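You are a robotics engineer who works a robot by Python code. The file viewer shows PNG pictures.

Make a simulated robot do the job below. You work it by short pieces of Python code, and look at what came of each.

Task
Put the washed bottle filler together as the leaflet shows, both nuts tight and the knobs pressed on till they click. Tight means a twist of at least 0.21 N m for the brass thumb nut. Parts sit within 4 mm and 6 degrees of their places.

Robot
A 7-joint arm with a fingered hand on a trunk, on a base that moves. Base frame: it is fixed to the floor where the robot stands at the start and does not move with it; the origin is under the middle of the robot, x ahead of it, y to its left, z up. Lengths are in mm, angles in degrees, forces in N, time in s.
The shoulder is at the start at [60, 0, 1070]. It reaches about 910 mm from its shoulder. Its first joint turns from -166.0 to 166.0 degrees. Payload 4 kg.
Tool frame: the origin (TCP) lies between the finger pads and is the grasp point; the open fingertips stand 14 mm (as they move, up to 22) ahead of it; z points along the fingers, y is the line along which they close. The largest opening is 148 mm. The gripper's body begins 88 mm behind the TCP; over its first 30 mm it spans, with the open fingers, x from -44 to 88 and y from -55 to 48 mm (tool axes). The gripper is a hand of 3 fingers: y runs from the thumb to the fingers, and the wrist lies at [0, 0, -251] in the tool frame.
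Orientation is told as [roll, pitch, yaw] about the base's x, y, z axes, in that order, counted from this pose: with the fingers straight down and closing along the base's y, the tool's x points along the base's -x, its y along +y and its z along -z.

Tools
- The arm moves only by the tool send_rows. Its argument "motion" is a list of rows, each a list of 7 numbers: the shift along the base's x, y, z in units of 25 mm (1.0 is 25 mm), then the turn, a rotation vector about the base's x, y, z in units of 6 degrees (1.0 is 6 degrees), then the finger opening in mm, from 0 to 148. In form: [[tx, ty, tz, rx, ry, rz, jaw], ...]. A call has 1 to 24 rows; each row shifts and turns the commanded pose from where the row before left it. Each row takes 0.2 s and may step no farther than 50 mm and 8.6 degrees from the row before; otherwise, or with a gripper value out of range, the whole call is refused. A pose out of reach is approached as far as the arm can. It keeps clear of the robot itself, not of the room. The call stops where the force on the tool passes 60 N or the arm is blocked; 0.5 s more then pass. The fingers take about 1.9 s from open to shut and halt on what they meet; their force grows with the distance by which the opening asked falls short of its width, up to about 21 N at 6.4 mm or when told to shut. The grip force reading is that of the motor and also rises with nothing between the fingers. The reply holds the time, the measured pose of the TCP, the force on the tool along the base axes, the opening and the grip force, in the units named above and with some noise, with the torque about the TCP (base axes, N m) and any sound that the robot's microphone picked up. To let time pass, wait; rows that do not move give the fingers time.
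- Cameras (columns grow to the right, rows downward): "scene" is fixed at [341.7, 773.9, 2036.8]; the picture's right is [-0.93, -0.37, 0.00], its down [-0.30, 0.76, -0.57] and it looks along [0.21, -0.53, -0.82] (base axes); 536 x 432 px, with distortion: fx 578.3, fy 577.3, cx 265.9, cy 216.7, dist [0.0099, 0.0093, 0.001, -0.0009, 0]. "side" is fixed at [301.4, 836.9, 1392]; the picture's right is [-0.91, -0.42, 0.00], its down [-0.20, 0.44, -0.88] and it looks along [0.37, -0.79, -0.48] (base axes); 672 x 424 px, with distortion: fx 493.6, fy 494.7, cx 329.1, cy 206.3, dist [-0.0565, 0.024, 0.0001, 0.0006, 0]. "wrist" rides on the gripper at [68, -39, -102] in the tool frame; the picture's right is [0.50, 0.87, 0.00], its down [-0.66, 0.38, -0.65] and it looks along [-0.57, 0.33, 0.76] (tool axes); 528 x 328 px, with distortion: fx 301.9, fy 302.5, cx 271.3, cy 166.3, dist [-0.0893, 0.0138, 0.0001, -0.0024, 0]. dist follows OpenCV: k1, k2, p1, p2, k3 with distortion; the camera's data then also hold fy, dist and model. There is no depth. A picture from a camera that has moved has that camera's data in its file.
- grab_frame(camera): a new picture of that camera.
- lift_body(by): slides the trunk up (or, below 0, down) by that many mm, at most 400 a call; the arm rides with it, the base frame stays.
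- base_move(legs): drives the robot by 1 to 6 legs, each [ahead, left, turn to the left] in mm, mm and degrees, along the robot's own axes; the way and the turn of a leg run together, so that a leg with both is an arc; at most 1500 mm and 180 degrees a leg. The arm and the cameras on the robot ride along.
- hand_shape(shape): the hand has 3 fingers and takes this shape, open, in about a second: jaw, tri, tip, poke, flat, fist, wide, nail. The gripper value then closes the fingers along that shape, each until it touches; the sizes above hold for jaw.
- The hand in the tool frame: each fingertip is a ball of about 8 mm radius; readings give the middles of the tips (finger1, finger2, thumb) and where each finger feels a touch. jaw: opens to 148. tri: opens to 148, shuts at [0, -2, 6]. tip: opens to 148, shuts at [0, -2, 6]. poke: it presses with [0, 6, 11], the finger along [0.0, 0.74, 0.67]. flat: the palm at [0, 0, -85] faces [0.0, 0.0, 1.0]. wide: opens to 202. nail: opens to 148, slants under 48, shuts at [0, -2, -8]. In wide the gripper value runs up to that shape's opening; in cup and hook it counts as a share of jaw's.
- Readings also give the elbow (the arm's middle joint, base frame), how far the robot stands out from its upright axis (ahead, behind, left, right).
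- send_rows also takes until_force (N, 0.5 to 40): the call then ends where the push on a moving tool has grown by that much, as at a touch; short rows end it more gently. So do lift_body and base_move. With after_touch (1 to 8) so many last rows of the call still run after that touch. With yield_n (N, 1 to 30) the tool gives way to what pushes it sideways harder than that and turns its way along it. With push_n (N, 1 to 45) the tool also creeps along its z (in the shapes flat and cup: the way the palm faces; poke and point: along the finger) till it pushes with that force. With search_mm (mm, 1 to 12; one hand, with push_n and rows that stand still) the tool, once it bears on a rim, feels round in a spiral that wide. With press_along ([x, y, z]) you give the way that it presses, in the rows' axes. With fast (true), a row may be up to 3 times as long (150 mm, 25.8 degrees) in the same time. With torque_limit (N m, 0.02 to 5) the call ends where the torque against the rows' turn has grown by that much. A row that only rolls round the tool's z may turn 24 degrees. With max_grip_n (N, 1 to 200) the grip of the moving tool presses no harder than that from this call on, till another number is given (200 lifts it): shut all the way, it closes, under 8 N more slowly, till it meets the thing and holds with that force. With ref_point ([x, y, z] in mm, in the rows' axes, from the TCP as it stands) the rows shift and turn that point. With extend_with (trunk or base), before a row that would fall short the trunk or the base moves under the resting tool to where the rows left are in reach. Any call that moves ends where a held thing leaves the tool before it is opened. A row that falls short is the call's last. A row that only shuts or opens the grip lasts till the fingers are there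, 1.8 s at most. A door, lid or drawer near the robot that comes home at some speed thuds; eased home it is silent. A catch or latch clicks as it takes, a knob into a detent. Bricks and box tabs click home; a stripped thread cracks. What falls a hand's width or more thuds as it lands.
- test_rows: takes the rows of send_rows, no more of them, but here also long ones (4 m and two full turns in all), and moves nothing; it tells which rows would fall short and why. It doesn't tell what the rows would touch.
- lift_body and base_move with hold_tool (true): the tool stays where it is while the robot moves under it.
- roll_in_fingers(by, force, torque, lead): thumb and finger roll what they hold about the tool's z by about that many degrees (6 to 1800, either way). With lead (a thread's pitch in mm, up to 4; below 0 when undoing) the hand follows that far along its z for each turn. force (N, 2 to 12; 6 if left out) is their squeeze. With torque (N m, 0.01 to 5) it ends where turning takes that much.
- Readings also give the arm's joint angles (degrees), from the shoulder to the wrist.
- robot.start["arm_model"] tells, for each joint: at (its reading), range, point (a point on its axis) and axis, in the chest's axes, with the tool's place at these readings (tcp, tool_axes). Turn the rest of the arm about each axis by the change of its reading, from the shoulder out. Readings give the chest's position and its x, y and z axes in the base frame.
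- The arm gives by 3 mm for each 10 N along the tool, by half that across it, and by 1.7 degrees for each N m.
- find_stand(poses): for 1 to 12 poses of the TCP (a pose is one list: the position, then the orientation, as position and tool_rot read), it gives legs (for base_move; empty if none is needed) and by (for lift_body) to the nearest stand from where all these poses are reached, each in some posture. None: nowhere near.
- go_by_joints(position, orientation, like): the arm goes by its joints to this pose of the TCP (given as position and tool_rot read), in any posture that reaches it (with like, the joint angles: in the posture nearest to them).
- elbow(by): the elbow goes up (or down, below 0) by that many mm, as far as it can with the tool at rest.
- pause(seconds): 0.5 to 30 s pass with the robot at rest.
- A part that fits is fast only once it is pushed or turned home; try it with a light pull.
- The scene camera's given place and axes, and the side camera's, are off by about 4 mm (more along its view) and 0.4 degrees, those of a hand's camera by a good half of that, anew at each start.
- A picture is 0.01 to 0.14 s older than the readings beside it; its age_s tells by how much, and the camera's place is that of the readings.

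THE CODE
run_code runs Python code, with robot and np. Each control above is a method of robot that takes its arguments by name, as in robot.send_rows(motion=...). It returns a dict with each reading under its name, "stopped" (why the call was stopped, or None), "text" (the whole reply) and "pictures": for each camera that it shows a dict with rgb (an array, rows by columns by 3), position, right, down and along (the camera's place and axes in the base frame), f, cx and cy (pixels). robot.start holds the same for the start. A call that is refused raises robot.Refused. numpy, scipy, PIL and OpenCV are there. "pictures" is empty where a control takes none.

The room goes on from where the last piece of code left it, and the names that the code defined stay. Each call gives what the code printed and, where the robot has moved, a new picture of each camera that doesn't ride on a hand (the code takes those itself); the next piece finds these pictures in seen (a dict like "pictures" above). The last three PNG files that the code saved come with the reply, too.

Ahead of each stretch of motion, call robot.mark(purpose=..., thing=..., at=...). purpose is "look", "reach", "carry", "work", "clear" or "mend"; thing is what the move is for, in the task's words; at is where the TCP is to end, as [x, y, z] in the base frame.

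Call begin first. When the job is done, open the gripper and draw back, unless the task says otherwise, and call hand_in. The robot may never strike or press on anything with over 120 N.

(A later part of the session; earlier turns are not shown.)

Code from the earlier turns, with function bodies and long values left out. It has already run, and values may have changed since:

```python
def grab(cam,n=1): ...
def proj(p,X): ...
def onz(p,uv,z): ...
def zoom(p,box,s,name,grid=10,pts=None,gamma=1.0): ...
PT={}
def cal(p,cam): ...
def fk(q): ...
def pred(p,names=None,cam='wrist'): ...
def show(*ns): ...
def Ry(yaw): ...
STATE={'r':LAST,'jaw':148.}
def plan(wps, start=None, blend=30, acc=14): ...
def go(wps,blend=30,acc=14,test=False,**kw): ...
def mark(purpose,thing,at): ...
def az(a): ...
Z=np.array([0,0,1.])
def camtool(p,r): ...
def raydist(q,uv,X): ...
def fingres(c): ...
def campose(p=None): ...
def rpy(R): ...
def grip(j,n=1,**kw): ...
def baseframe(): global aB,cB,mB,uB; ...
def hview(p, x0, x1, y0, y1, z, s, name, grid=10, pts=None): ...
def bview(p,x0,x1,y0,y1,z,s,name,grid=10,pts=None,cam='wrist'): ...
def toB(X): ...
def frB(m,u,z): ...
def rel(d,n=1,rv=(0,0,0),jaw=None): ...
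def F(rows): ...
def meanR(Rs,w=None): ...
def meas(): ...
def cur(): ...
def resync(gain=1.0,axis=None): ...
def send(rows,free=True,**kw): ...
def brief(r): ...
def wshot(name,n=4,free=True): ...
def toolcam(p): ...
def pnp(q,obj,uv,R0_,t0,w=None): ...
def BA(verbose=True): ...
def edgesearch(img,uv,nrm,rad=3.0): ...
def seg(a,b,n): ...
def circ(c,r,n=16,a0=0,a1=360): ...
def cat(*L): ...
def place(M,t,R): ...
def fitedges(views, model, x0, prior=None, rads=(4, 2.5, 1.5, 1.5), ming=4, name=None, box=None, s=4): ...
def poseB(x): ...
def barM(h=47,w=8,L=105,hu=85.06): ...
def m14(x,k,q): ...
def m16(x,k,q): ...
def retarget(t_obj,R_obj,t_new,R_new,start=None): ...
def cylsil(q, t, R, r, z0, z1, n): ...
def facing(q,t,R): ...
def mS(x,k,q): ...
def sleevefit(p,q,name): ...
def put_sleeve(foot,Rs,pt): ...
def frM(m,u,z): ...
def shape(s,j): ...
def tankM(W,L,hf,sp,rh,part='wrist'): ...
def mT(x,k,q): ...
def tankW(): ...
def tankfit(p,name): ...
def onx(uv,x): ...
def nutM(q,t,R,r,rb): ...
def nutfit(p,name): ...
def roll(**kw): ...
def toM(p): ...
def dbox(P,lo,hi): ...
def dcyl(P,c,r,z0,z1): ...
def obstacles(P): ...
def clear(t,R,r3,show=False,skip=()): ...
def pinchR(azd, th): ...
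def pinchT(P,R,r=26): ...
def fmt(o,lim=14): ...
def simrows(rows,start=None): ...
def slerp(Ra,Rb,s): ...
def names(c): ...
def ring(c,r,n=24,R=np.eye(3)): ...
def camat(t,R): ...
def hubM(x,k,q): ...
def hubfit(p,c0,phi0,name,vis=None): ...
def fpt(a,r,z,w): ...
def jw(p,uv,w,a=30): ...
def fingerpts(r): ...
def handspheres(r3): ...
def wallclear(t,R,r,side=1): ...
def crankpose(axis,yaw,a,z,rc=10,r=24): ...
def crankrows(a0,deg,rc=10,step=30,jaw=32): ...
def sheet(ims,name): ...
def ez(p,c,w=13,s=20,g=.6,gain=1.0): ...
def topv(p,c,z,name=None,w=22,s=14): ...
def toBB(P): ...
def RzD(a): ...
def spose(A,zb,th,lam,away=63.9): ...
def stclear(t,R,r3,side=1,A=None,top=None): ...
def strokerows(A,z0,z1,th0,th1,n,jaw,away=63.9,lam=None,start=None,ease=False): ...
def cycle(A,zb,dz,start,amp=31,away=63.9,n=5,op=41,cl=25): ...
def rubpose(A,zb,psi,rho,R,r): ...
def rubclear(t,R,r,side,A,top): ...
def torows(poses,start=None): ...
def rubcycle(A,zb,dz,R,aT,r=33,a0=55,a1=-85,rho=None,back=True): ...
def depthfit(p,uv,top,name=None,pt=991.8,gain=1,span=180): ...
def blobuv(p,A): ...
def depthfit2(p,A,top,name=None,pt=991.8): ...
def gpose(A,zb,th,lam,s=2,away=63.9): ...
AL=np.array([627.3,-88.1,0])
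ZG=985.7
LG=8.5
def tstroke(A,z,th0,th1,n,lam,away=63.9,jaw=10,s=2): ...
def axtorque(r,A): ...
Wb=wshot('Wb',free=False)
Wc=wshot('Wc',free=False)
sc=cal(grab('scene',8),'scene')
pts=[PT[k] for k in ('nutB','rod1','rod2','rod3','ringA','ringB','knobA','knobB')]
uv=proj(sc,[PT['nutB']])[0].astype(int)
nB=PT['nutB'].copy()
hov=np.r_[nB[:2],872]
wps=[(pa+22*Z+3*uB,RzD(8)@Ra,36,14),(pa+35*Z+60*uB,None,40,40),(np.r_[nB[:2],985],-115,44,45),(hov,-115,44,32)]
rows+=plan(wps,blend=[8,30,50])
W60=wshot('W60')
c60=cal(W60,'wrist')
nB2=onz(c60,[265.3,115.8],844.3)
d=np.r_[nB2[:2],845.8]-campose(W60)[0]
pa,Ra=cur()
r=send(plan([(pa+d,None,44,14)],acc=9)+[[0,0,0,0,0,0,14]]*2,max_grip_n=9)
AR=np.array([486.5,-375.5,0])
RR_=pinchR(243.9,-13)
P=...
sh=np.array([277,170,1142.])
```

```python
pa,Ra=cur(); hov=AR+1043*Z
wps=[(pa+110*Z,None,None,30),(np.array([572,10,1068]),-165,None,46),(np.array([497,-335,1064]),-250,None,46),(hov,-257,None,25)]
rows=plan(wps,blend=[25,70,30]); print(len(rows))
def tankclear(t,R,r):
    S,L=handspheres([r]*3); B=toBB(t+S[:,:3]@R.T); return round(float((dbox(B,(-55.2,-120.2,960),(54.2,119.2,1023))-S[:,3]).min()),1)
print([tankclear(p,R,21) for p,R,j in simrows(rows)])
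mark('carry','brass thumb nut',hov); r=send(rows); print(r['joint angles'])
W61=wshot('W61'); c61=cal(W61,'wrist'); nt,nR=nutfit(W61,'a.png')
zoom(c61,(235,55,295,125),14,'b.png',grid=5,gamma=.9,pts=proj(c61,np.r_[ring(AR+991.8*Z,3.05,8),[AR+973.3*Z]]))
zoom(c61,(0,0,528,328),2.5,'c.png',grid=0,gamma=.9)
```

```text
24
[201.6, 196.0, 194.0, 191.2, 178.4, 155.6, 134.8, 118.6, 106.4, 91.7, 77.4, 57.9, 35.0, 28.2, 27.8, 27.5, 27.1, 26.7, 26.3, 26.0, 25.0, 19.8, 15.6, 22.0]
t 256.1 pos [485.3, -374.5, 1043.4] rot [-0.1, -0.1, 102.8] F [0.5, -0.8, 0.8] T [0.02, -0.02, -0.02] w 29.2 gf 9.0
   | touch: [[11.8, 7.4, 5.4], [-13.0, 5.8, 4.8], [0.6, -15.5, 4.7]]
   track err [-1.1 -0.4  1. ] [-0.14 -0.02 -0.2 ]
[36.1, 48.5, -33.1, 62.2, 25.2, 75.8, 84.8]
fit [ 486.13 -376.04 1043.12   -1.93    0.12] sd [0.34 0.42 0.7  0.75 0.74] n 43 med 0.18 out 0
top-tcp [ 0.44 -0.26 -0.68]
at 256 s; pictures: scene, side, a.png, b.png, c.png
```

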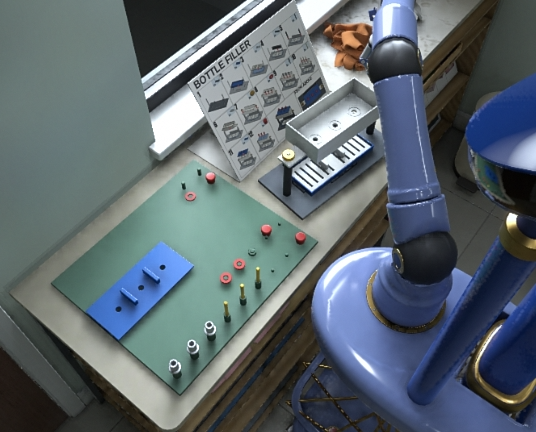

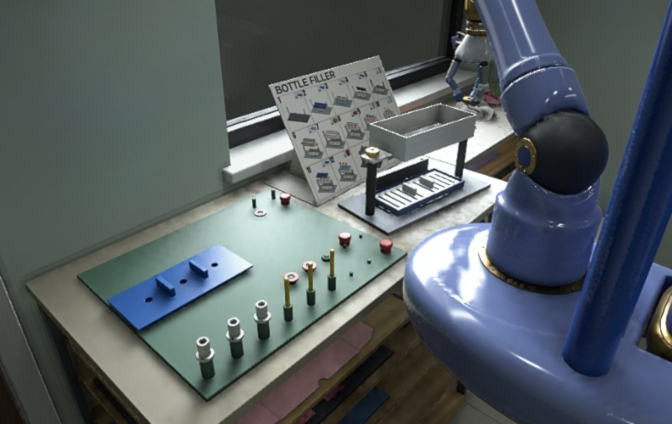

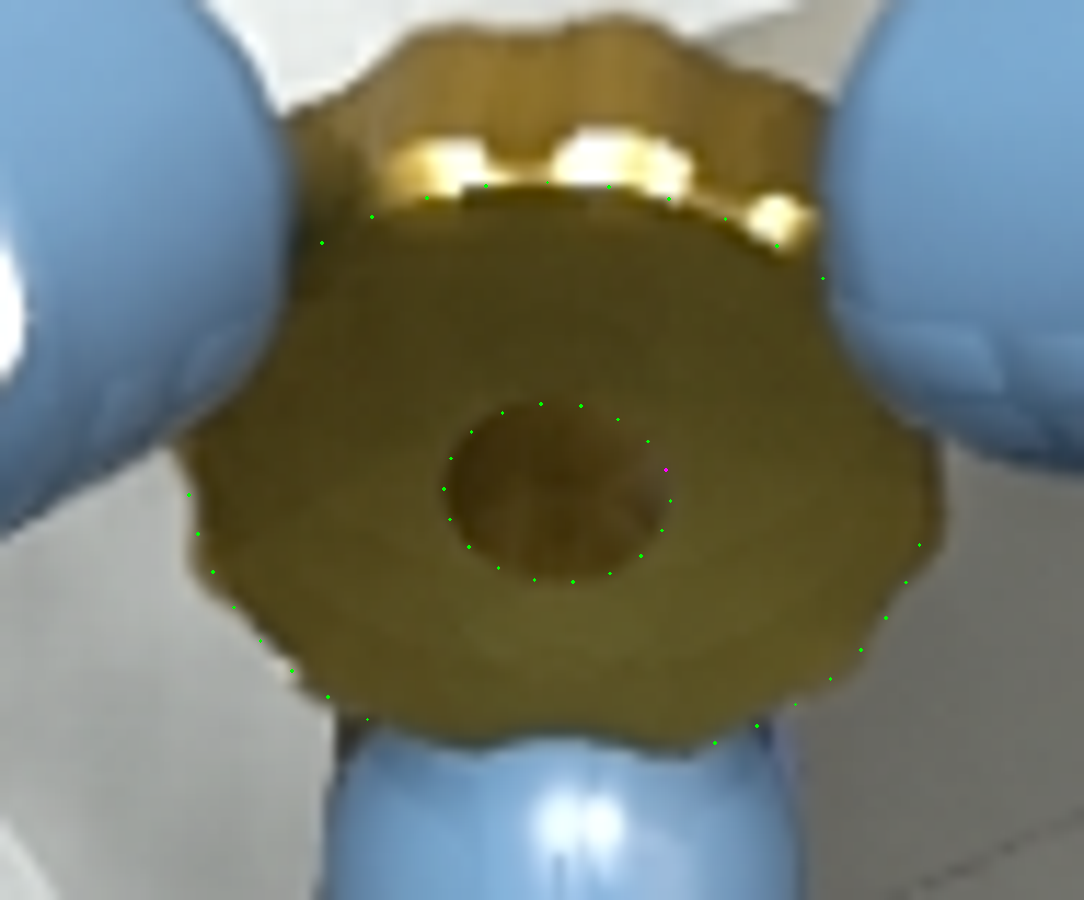

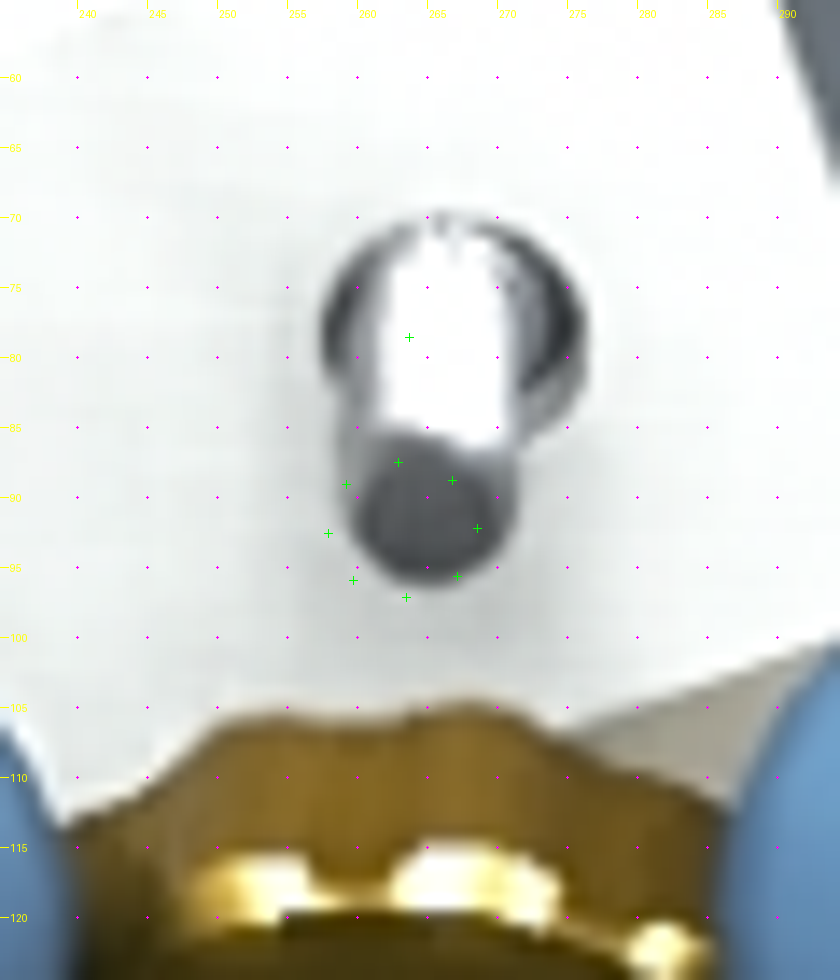

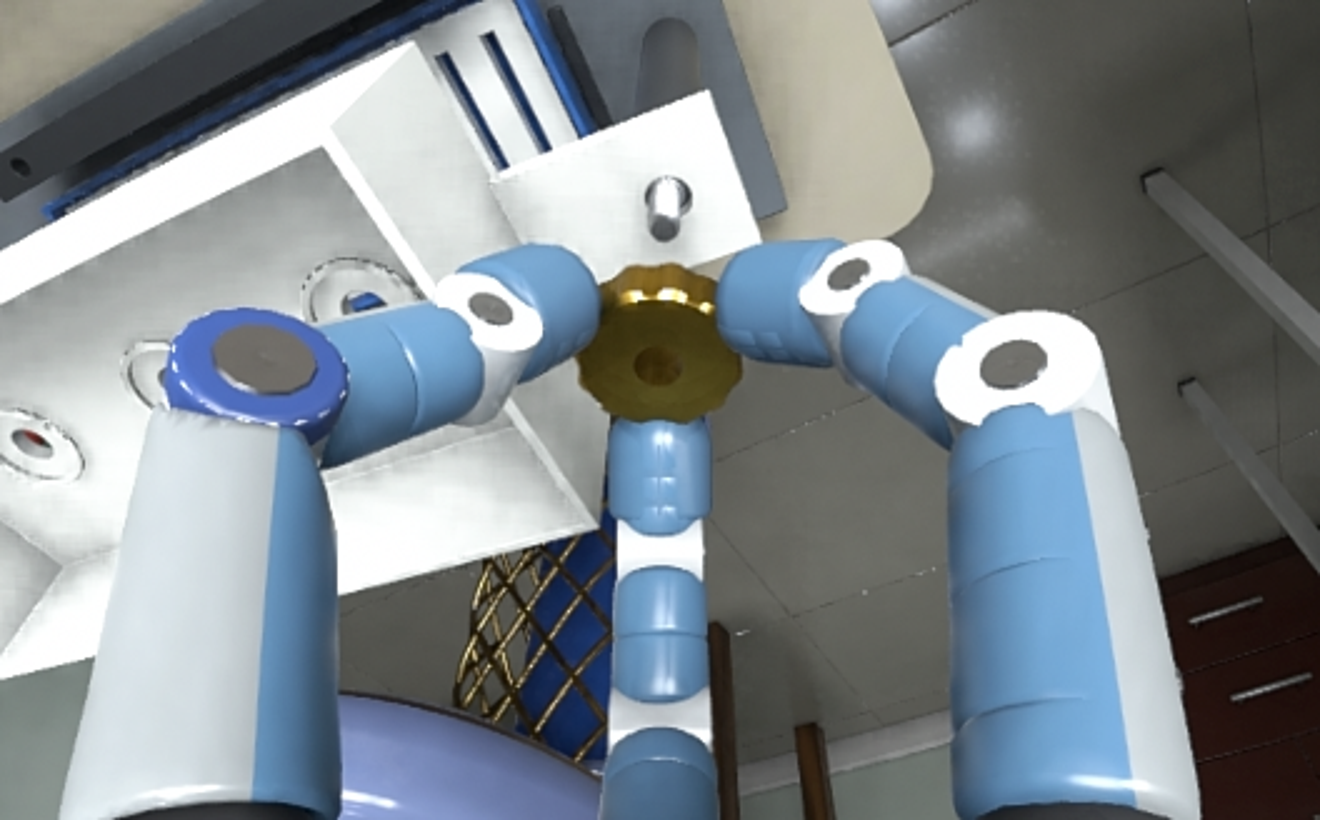

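```python
pt=onz(c61,[265.0,91.6],990.6); t61=campose(W61)[0]; d=np.r_[(pt-nt)[:2],1010-t61[2]]; print(pt,d)
pa,Ra=cur(); mark('carry','brass thumb nut',[pa[0]+d[0],pa[1]+d[1],993.5])
send(plan([(pa+d,Ry(-257.5),None,20)],acc=10),free=False)
r=send(rel([0,0,-6],3)+rel([0,0,-13],6),until_force=3.5); print(r['text'])
W62=wshot('W62',free=False); zoom(W62,(215,95,315,185),9,'a.png',grid=10,gamma=.8)
```

```text
[ 485.72071617 -376.09448951  990.6       ] [ -0.40590199  -0.0557967  -33.80241989]
t 257.1 pos [484.3, -373.8, 1008.1] rot [-0.3, 0.1, 102.3] F [0.1, 0.6, -0.4] T [-0.04, -0.02, 0.02] w 28.9 gf 8.6
   | touch: [[11.9, 6.9, 5.3], [-12.9, 5.9, 4.9], [-0.7, -15.1, 5.5]]
t 259.3 pos [485.8, -374.7, 995.9] rot [-0.2, 0.2, 102.3] F [0.4, -2.1, -1.0] T [-0.02, 0.03, -0.02] w 29.7 gf 8.8
   | touch: [[12.8, 6.0, 4.6], [-12.2, 6.0, 5.8], [0.2, -15.4, 5.0]]
   | stopped in row 8: the force on the tool changed by as much as was asked; the commanded pose now lies on the row's line, as far along as the tool got
t: 259.3
position: [485.8, -374.7, 995.9]
tool_rot: [-0.2, 0.2, 102.3]
ft_force: [0.4, -2.1, -1.0]
torque: [-0.02, 0.03, -0.02]
grip_width: 29.7
grasp_force: 8.8
shape: tip
fingertips: [[17.9, 9.5, 5.0], [-16.6, 8.8, 4.4], [0.0, -21.3, 5.6]]
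touch: [[12.8, 6.0, 4.6], [-12.2, 6.0, 5.8], [0.2, -15.4, 5.0]]
joint angles: [35.8, 51.0, -32.1, 66.5, 26.5, 69.3, 83.9]
elbow: [432.4, -63.7, 1329.8]
joints allow a turn about the tool's z of: [100.0, -290.0]
trunk travel left (down, up): [-577.0, 13.0]
robot x, y, heading: [219.3, 184.6, -16.5]
stands out: [509.0, 335.0, 316.0, 529.0]
chest position: [219.1, 186.2, 1142.0]
chest axes: [[0.9595, -0.2818, -0.0003], [0.2818, 0.9595, 0.0003], [0.0002, -0.0004, 1.0]]
stopped in row 8: the force on the tool changed by as much as was asked; the commanded pose now lies on the row's line, as far along as the tool got
at 259 s; pictures: scene, side, a.png
```

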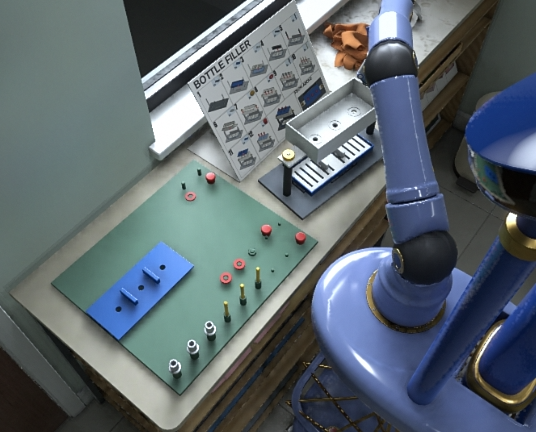

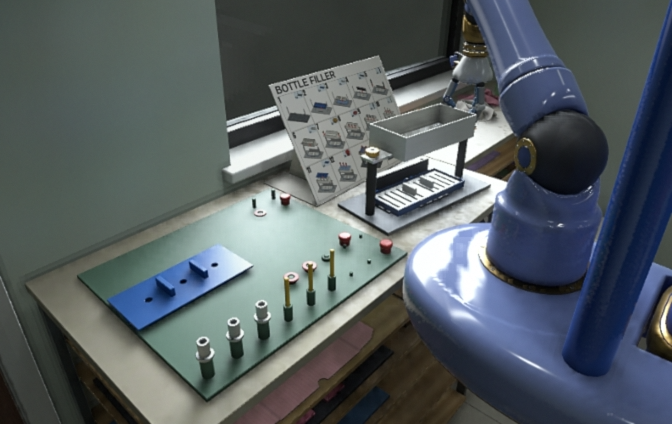

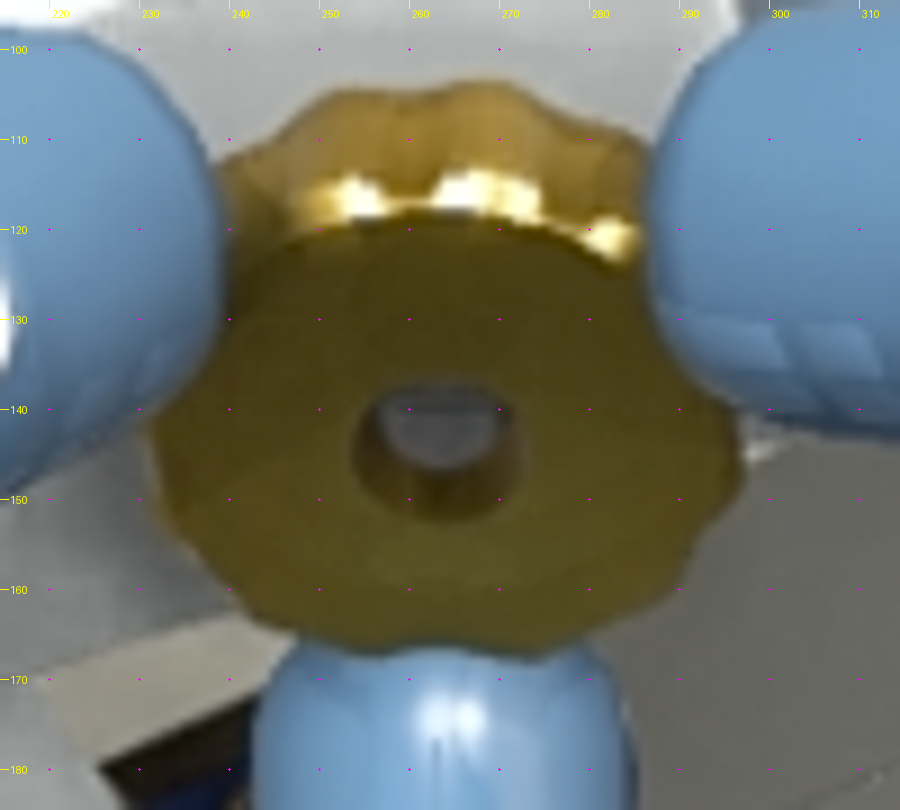

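```python
mark('work','brass thumb nut',cur()[0])
r=send(rel([0,-.9,0],1)+rel([0,0,0],2)+rel([0,0,0],3,rv=(0,0,-17))+rel([0,0,0],1),push_n=4); print(r['text'])
W63=wshot('W63',free=False); zoom(W63,(215,95,315,185),9,'a.png',grid=10,gamma=.8)
print(onz(cal(W62,'wrist'),[263.4,141.6],991.8))
```

```text
t 260.9 pos [485.7, -374.5, 993.7] rot [-0.3, -0.1, 85.5] F [1.4, -0.7, 3.3] T [-0.01, -0.04, 0.02] w 30.3 gf 9.0
   | touch: [[12.9, 6.8, 5.5], [-12.8, 6.3, 5.0], [0.8, -14.5, 5.1]]
t: 260.9
position: [485.7, -374.5, 993.7]
tool_rot: [-0.3, -0.1, 85.5]
ft_force: [1.4, -0.7, 3.3]
torque: [-0.01, -0.04, 0.02]
grip_width: 30.3
grasp_force: 9.0
shape: tip
fingertips: [[18.2, 9.4, 5.1], [-17.3, 10.1, 5.3], [0.0, -21.3, 5.6]]
touch: [[12.9, 6.8, 5.5], [-12.8, 6.3, 5.0], [0.8, -14.5, 5.1]]
joint angles: [34.4, 52.0, -35.3, 66.2, 29.3, 70.1, 99.4]
elbow: [441.4, -61.6, 1324.7]
joints allow a turn about the tool's z of: [80.0, -310.0]
trunk travel left (down, up): [-577.0, 13.0]
robot x, y, heading: [219.3, 184.6, -16.5]
stands out: [489.0, 335.0, 317.0, 549.0]
chest position: [219.3, 187.5, 1143.0]
chest axes: [[0.9595, -0.2817, 0.0], [0.2817, 0.9595, -0.0002], [0.0, 0.0002, 1.0]]
[ 486.00381873 -375.43867565  991.8       ]
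at 261 s; pictures: scene, side, a.png
```

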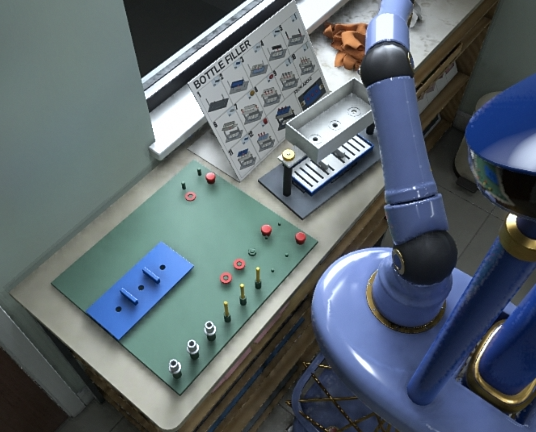

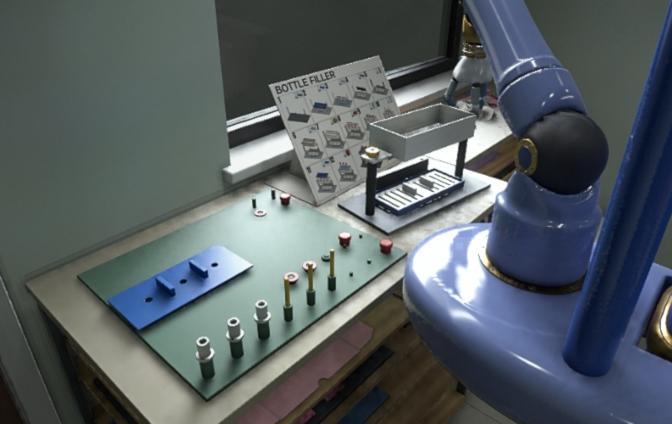

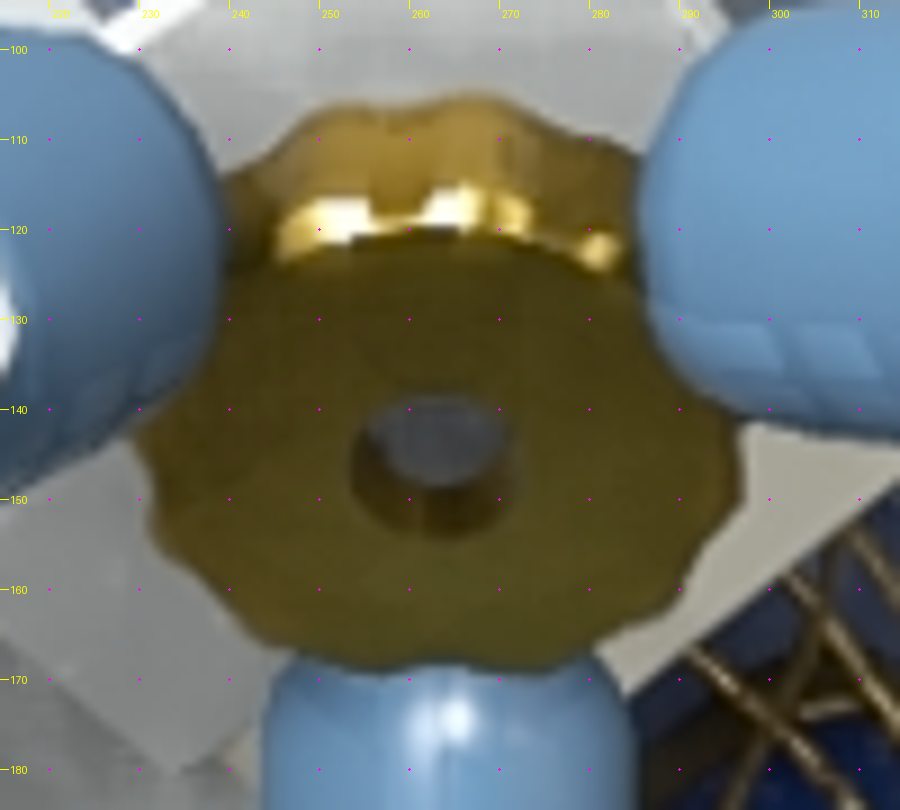

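```python
a63=onz(cal(W63,'wrist'),[263.3,143.4],991.8); print(a63); AR=np.array([486.0,-375.6,0]); zb=989.8
pa,Ra=cur(); STATE['cp']=pa-[0,0,.8]
P=[(pa-uB*.8,Ra,33),(*gpose(AR,989.3,-5,3,2,243.9),35),(*gpose(AR,989.3,-2,8,6,243.9),41),(*gpose(AR,989.3,0,13,8,243.9),46)]
P+=[(rubpose(AR,zb,4+a,rr,RR_,r_),RR_,2*(r_-8)) for a,rr,r_ in ((10,27.5,33),(34,26,33),(55,24.5,33))]
print([stclear(p,R,[j/2+8]*3,-1,AR,994) for p,R,j in P])
mark('work','brass thumb nut',P[-1][0]); r=send(torows(P),free=False)
Wd=wshot('Wd',free=False); print(cur()[0],campose(Wd)[0]); STATE['cp']=(campose(Wd)[0]*.7+cur()[0]*.3)
zoom(Wd,(185,45,295,145),9,'a.png',grid=10,gamma=.9,pts=proj(cal(Wd,'wrist'),[AR+991.8*Z]))
```

```text
[ 486.30455951 -376.27735585  991.8       ]
[[1.6, 5.3, 1.7], [7.0, 6.7, 2.1], [15.4, 8.0, 3.5], [20.3, 9.8, 5.4], [10.4, 7.1, 5.0], [4.7, 2.6, 3.5], [3.7, 3.5, 2.0]]
t 262.8 pos [464.5, -356.9, 991.7] rot [-6.4, -11.1, 94.3] F [0.0, 0.2, 0.3] T [0.02, 0.0, -0.01] w 50.1 gf 0.0
[ 465.28711056 -357.67620881  991.93452799] [ 463.75001187 -357.59267974  991.58237393]
at 263 s; pictures: scene, side, a.png
```

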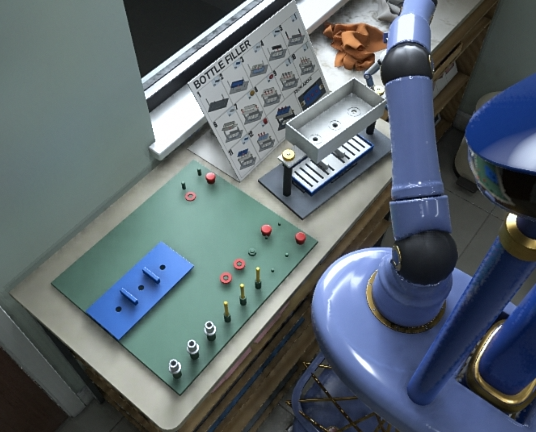

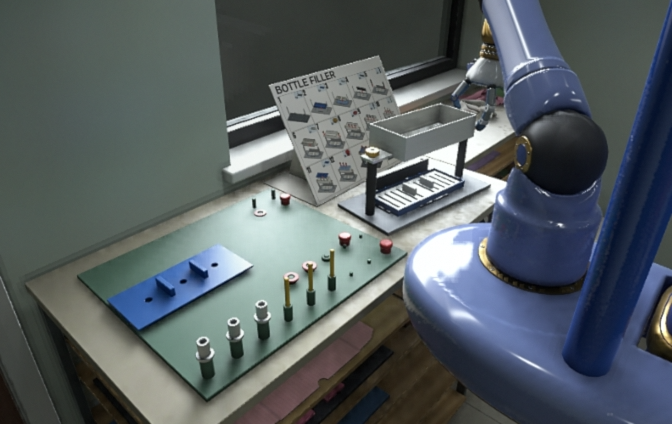

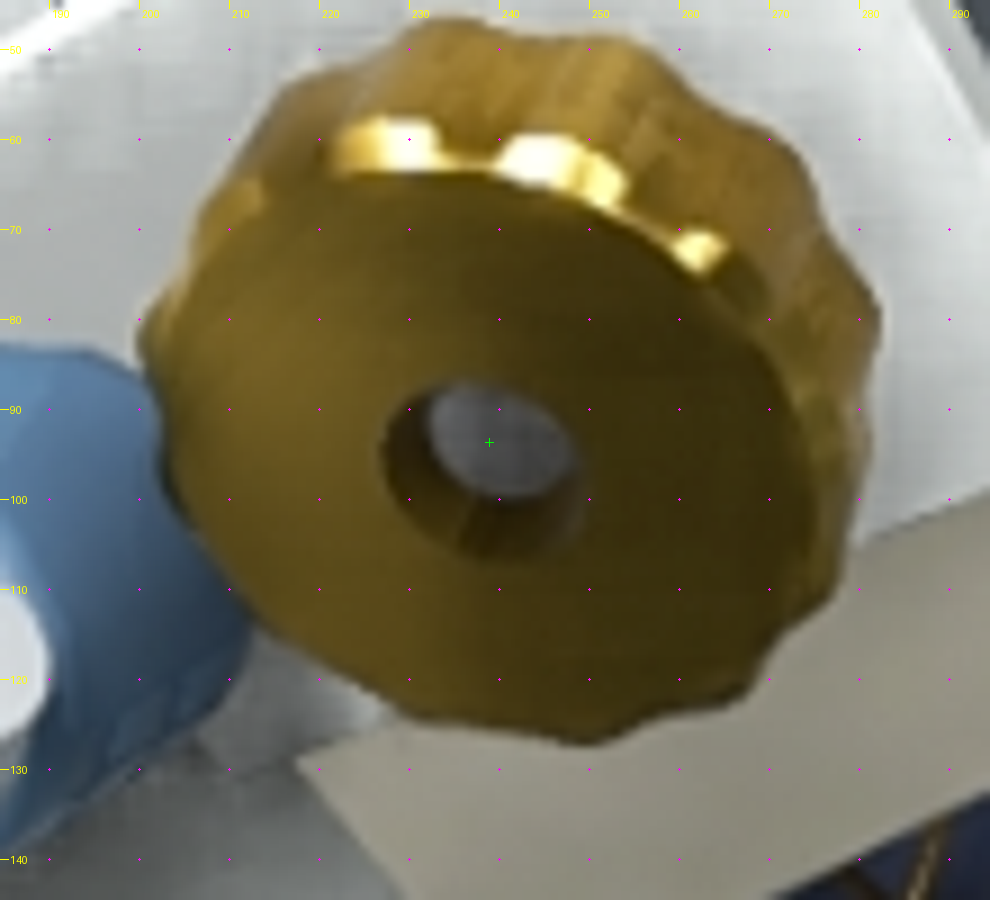

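```python
def blobuv(p,A):
    q=cal(p,'wrist'); u0=proj(q,[np.r_[A[:2],991.8]])[0]; im=p['rgbf']; x0,y0=int(u0[0])-14,int(u0[1])-14; s=im[y0:y0+29,x0:x0+29]
    m=(s[...,2]>0.8*s[...,0])&(s[...,2]>np.percentile(s[...,2],90)*.75); ys,xs_=np.nonzero(m); return [x0+xs_.mean(),y0+ys.mean()]
x0_=depthfit(Wd,[240.3,92.8],994.2,gain=3,span=95); AR=np.r_[x0_[:2]*.6+AR[:2]*.4,0]; print(AR)
top=x0_[2]; ims=[zoom(Wd,(215,75,265,120),10,None,grid=0,gamma=.6)]
for it in range(2):
    zb=top-4.2; r=send(torows(rubcycle(AR,zb,.6,RR_,4)+rubcycle(AR,zb-.6,.5,RR_,4)),free=False)
    We=wshot('We',free=False); print(cur()[0]-campose(We)[0]); STATE['cp']=(campose(We)[0]*.4+cur()[0]*.6)
    xe_=depthfit(We,blobuv(We,AR),top-.8,gain=3,span=95); ims.append(zoom(We,(215,75,265,120),10,None,grid=0,gamma=.6))
    dz=top-xe_[2]; top=xe_[2]; print('top',round(top,2),'dz',round(dz,2))
    if dz<0.45 or dz>1.6: break
sheet(ims,'a.png')
```

```text
fit [ 485.8  -376.16  994.63] sd [0.04 0.06 0.1 ] n 50 med 0.09 out 0
[ 485.87832308 -375.93816867    0.        ]
t 268.6 pos [465.2, -357.3, 991.3] rot [-6.4, -11.1, 94.3] F [-0.2, 0.1, 0.6] T [0.0, 0.03, 0.01] w 49.6 gf 0.1
[-0.61241865 -1.10963853  0.56137376]
fit [ 486.16 -376.89  993.99] sd [0.03 0.06 0.1 ] n 50 med 0.08 out 0
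top 993.99 dz 0.64
t 273.9 pos [464.8, -357.5, 990.0] rot [-6.4, -11.1, 94.3] F [-0.4, -0.4, 1.0] T [0.02, 0.03, -0.04] w 50.4 gf 0.2
[ 0.52670933 -0.33207535  0.30939607]
fit [ 486.   -376.9   993.41] sd [0.04 0.06 0.1 ] n 50 med 0.09 out 0
top 993.41 dz 0.58
at 274 s; pictures: scene, side, a.png
```

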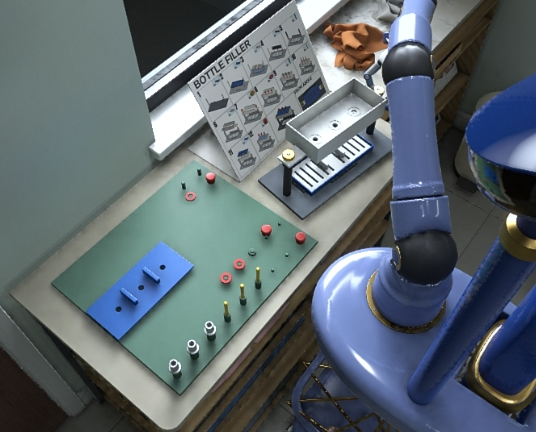

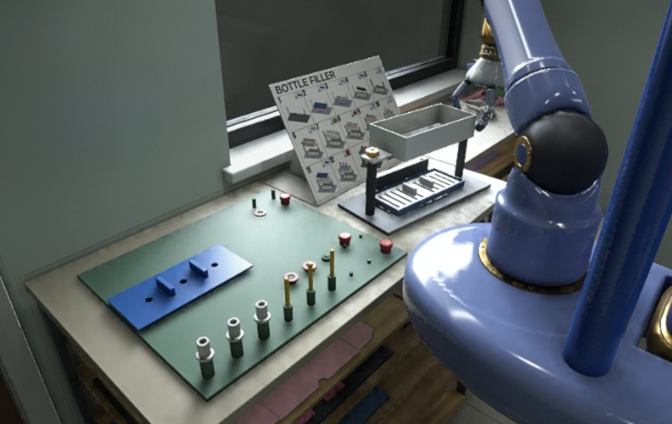

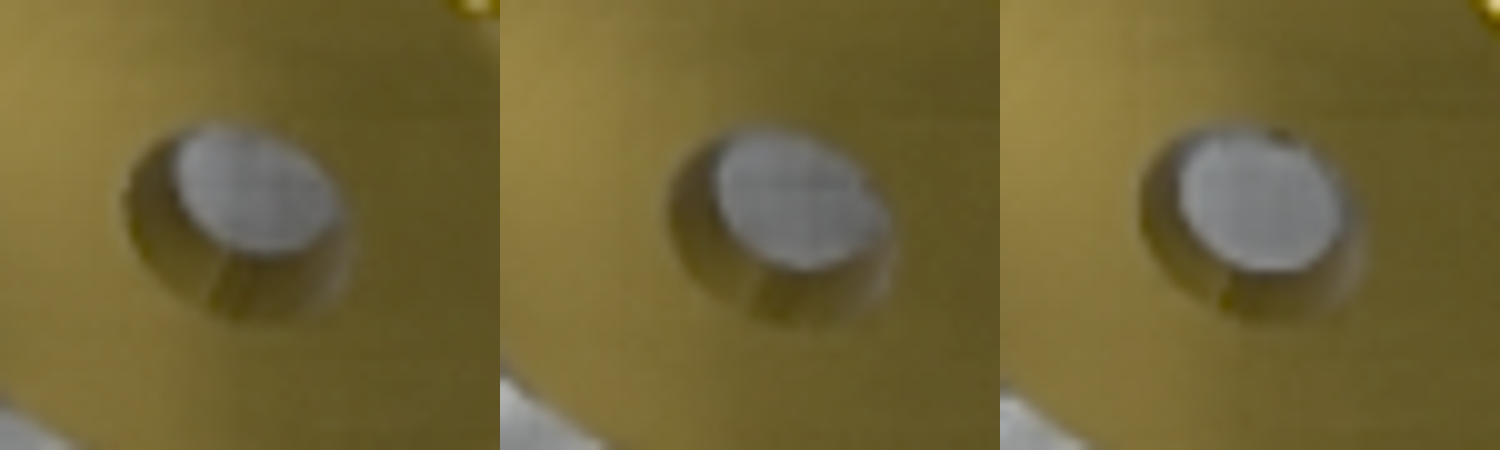

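```python
AR=np.array([486.1,-376.7,0]); RHO=16.0; ims=[]
for it in range(3):
    zb=top-4.3; P=rubcycle(AR,zb,.5,RR_,4)+rubcycle(AR,zb-.5,.5,RR_,4)
    if it==0:
        r=send(torows(P[:3]),free=False); F_=np.array(r['ft_force']); a_=4+np.linspace(47,-85,6)[2]; print('radial',F_@az(a_),'tang',F_@az(a_+90)); P=P[3:]
    r=send(torows(P),free=False)
    We=wshot('We',free=False); print(cur()[0]-campose(We)[0]); STATE['cp']=(campose(We)[0]*.4+cur()[0]*.6)
    xe_=depthfit(We,blobuv(We,AR),top-.9,gain=3,span=95) if top>992 else depthfit2(We,AR,top-.9)
    ims.append(zoom(We,(215,75,265,120),10,None,grid=0,gamma=.6))
    dz=top-xe_[2]; top=xe_[2]; print('top',round(top,2),'dz',round(dz,2))
    if dz<0.45 or dz>1.6 or np.linalg.norm(xe_[:2]-AR[:2])>2: break
sheet(ims,'a.png')
```

```text
t 275.0 pos [471.0, -378.4, 990.1] rot [-6.4, -11.1, 94.5] F [3.6, 2.0, 0.4] T [-0.01, -0.03, 0.05] w 51.2 gf 0.2
   | touch: [-, -, [-0.5, -29.0, 6.3]]
radial 3.535402099160377 tang 2.1120918534127244
t 279.6 pos [465.0, -357.5, 989.0] rot [-6.5, -10.9, 94.4] F [-0.1, 0.1, 0.4] T [-0.01, 0.0, 0.03] w 50.6 gf 0.0
[-0.11261743 -1.1902472   0.71961269]
fit [ 485.37 -376.17  992.45] sd [0.04 0.06 0.1 ] n 50 med 0.1 out 0
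top 992.45 dz 0.96
t 284.8 pos [464.7, -360.2, 988.7] rot [-6.5, -10.9, 94.4] F [-0.1, 0.1, -0.3] T [0.02, 0.04, 0.02] w 49.5 gf 0.0
[0.32824566 1.72269284 0.58871616]
fit [ 485.74 -377.11  990.12] sd [0.05 0.06 0.12] n 50 med 0.27 out 0
top 990.12 dz 2.33
at 285 s; pictures: scene, side, a.png
```

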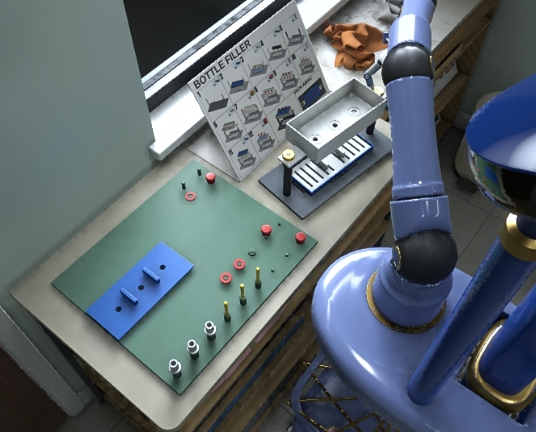

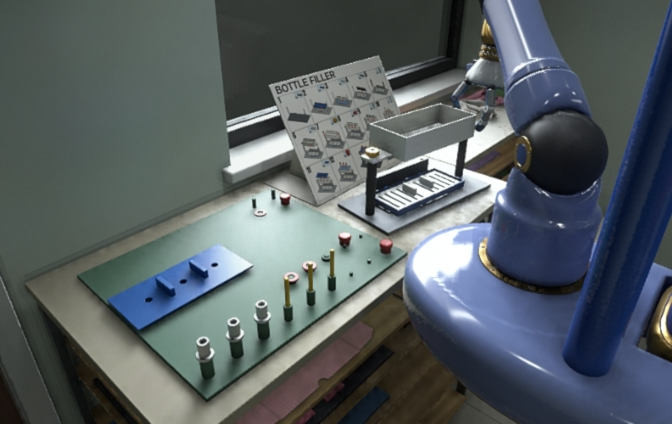

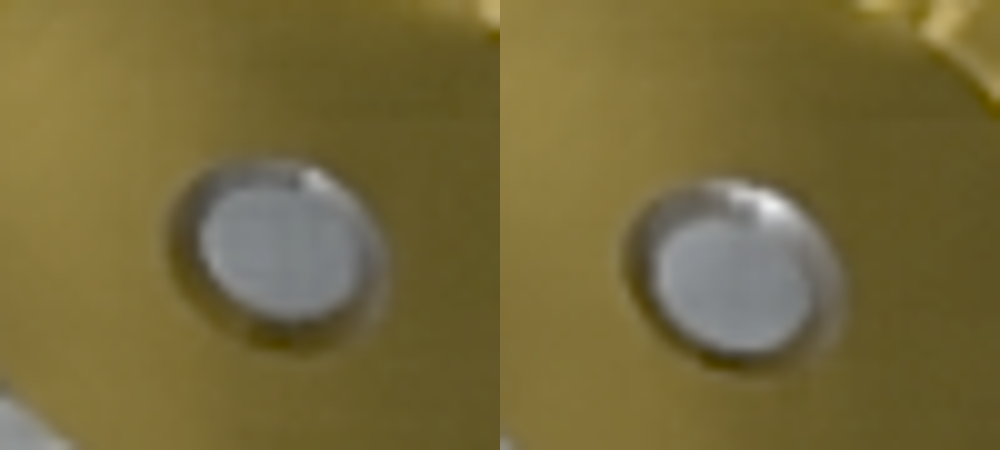

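```python
AR=np.array([485.8,-376.7,0]); ims=[]
for zb in (987.3,986.5):
    r=send(torows(rubcycle(AR,zb,.4,RR_,4)+rubcycle(AR,zb-.4,.4,RR_,4)),free=False)
    We=wshot('We',free=False); print(cur()[0]-campose(We)[0]); STATE['cp']=(campose(We)[0]*.4+cur()[0]*.6)
    ims.append(zoom(We,(218,80,262,120),16,None,grid=5,gamma=.6))
sheet(ims,'a.png'); print(proj(cal(We,'wrist'),[AR+991.8*Z,AR+989.2*Z]))
```

```text
t 290.1 pos [466.7, -360.1, 988.9] rot [-6.5, -10.9, 94.4] F [-0.4, -0.2, -0.6] T [0.02, -0.01, 0.0] w 50.0 gf 0.0
[-1.36760071  1.52546291 -0.84176563]
t 295.2 pos [465.4, -359.7, 985.7] rot [-6.5, -10.9, 94.4] F [0.8, -0.4, 0.2] T [0.0, -0.02, 0.02] w 50.6 gf 0.0
[-0.36912511  1.09654391  1.69327331]
[[236.96712302 107.01876724]
 [238.77703939 102.97433456]]
at 295 s; pictures: scene, side, a.png
```

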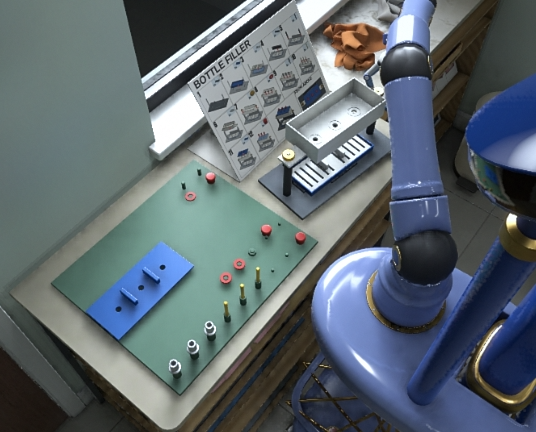

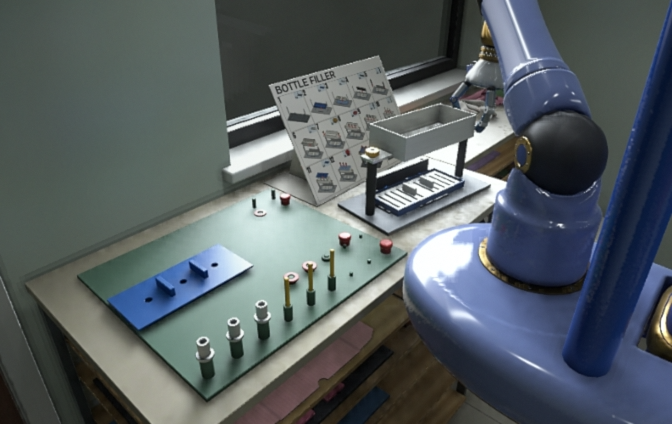

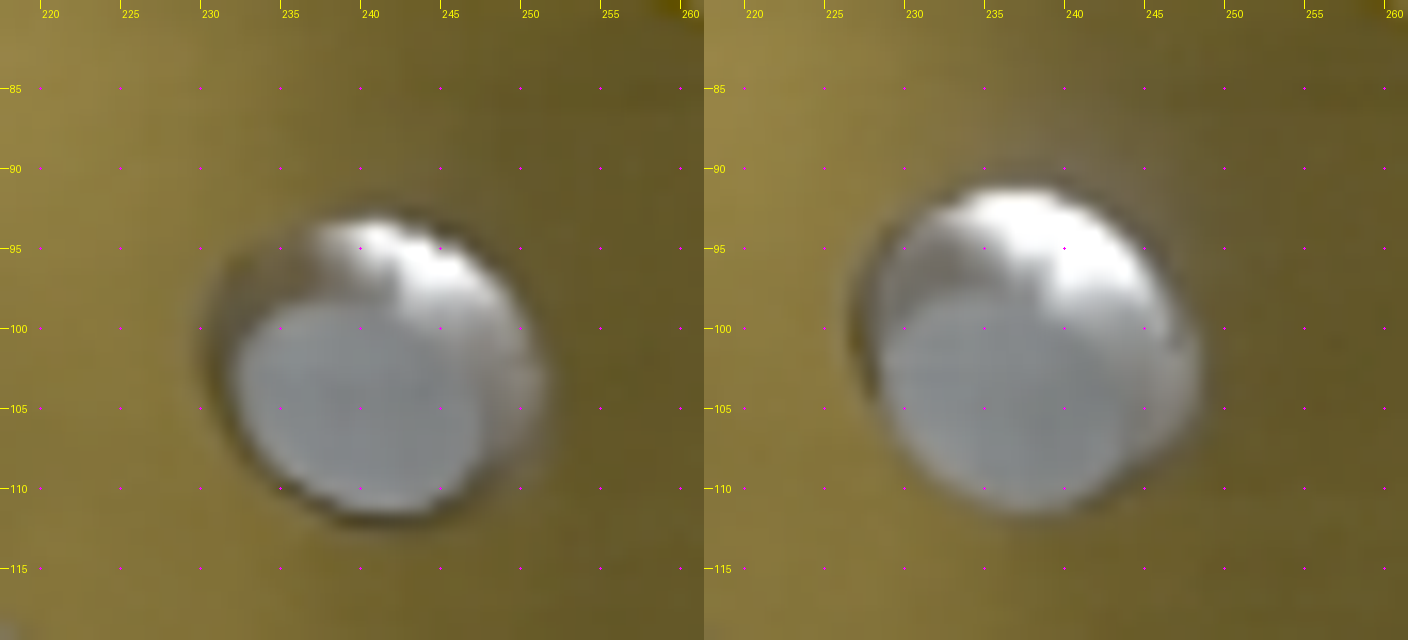

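```python
AR=np.array([485.9,-376.6,0]); zb=986.0
P=rubcycle(AR,zb,.2,RR_,4,back=False)+[(rubpose(AR,986.2,4+a,rr,RR_,33),RR_,50) for a,rr in ((-60,27),(-32,29))]
P+=[(*gpose(AR,ZG+.5,3,12,7,243.9),48),(*gpose(AR,ZG,10,10,3,243.9),42),(*gpose(AR,ZG,15,LG,2,243.9),36)]
print([stclear(p,R,[j/2+8]*3,-1,AR,989.2) for p,R,j in P[6:]])
mark('work','brass thumb nut',P[-1][0]); r=send(torows(P)+[[0,0,0,0,0,0,10]]*2,free=False,max_grip_n=18); print(r['fingertips'])
Wa=wshot('Wa',free=False)
r=send(tstroke(AR,ZG,15,-16,8,LG,243.9),free=False,torque_limit=.27); print(r['text']); print('axis torque',axtorque(r,AR))
Wb=wshot('Wb',free=False); sheet([zoom(p,(205,95,315,195),7,None,grid=10,gamma=.8) for p in (Wa,Wb)],'a.png')
```

```text
[[50.6, 4.1, 3.0], [42.5, 4.7, 4.5], [30.0, 6.9, 5.7], [17.5, 7.6, 6.6], [8.6, 5.1, 5.1], [4.3, 3.9, 2.5]]
t 299.1 pos [485.5, -379.5, 991.5] rot [-4.3, -7.1, 109.1] F [1.6, 0.8, -0.3] T [0.01, -0.01, -0.04] w 31.2 gf 12.8
   | mean force: [0.87, 0.39, 0.07]
   | touch: [[10.2, 7.6, 3.7], [-13.1, 6.4, 4.4], [-1.8, -15.6, 5.3]]
[[15.6, 8.5, 3.2], [-17.8, 11.2, 4.3], [0.1, -22.1, 5.9]]
t 301.1 pos [483.4, -377.3, 990.6] rot [-4.0, -7.3, 77.9] F [0.2, 2.0, -0.4] T [-0.01, -0.04, 0.11] w 31.7 gf 18.2
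   | touch: [[10.9, 5.2, 3.9], [-13.7, 6.9, 4.2], [-1.2, -17.2, 5.3]]
t: 301.1
position: [483.4, -377.3, 990.6]
tool_rot: [-4.0, -7.3, 77.9]
ft_force: [0.2, 2.0, -0.4]
torque: [-0.01, -0.04, 0.11]
grip_width: 31.7
grasp_force: 18.2
shape: tip
fingertips: [[15.1, 8.0, 3.0], [-17.2, 11.1, 3.4], [0.1, -22.1, 5.9]]
touch: [[10.9, 5.2, 3.9], [-13.7, 6.9, 4.2], [-1.2, -17.2, 5.3]]
joint angles: [40.8, 55.7, -32.7, 58.7, 34.0, 78.3, 104.7]
elbow: [418.8, -90.1, 1307.4]
joints allow a turn about the tool's z of: [70.0, -300.0]
trunk travel left (down, up): [-577.0, 13.0]
robot x, y, heading: [219.2, 184.7, -16.5]
stands out: [477.0, 335.0, 316.0, 574.0]
chest position: [219.5, 187.3, 1142.7]
chest axes: [[0.9595, -0.2818, -0.0002], [0.2818, 0.9595, -0.0001], [0.0002, 0.0, 1.0]]
axis torque 0.10514
at 301 s; pictures: scene, side, a.png
```

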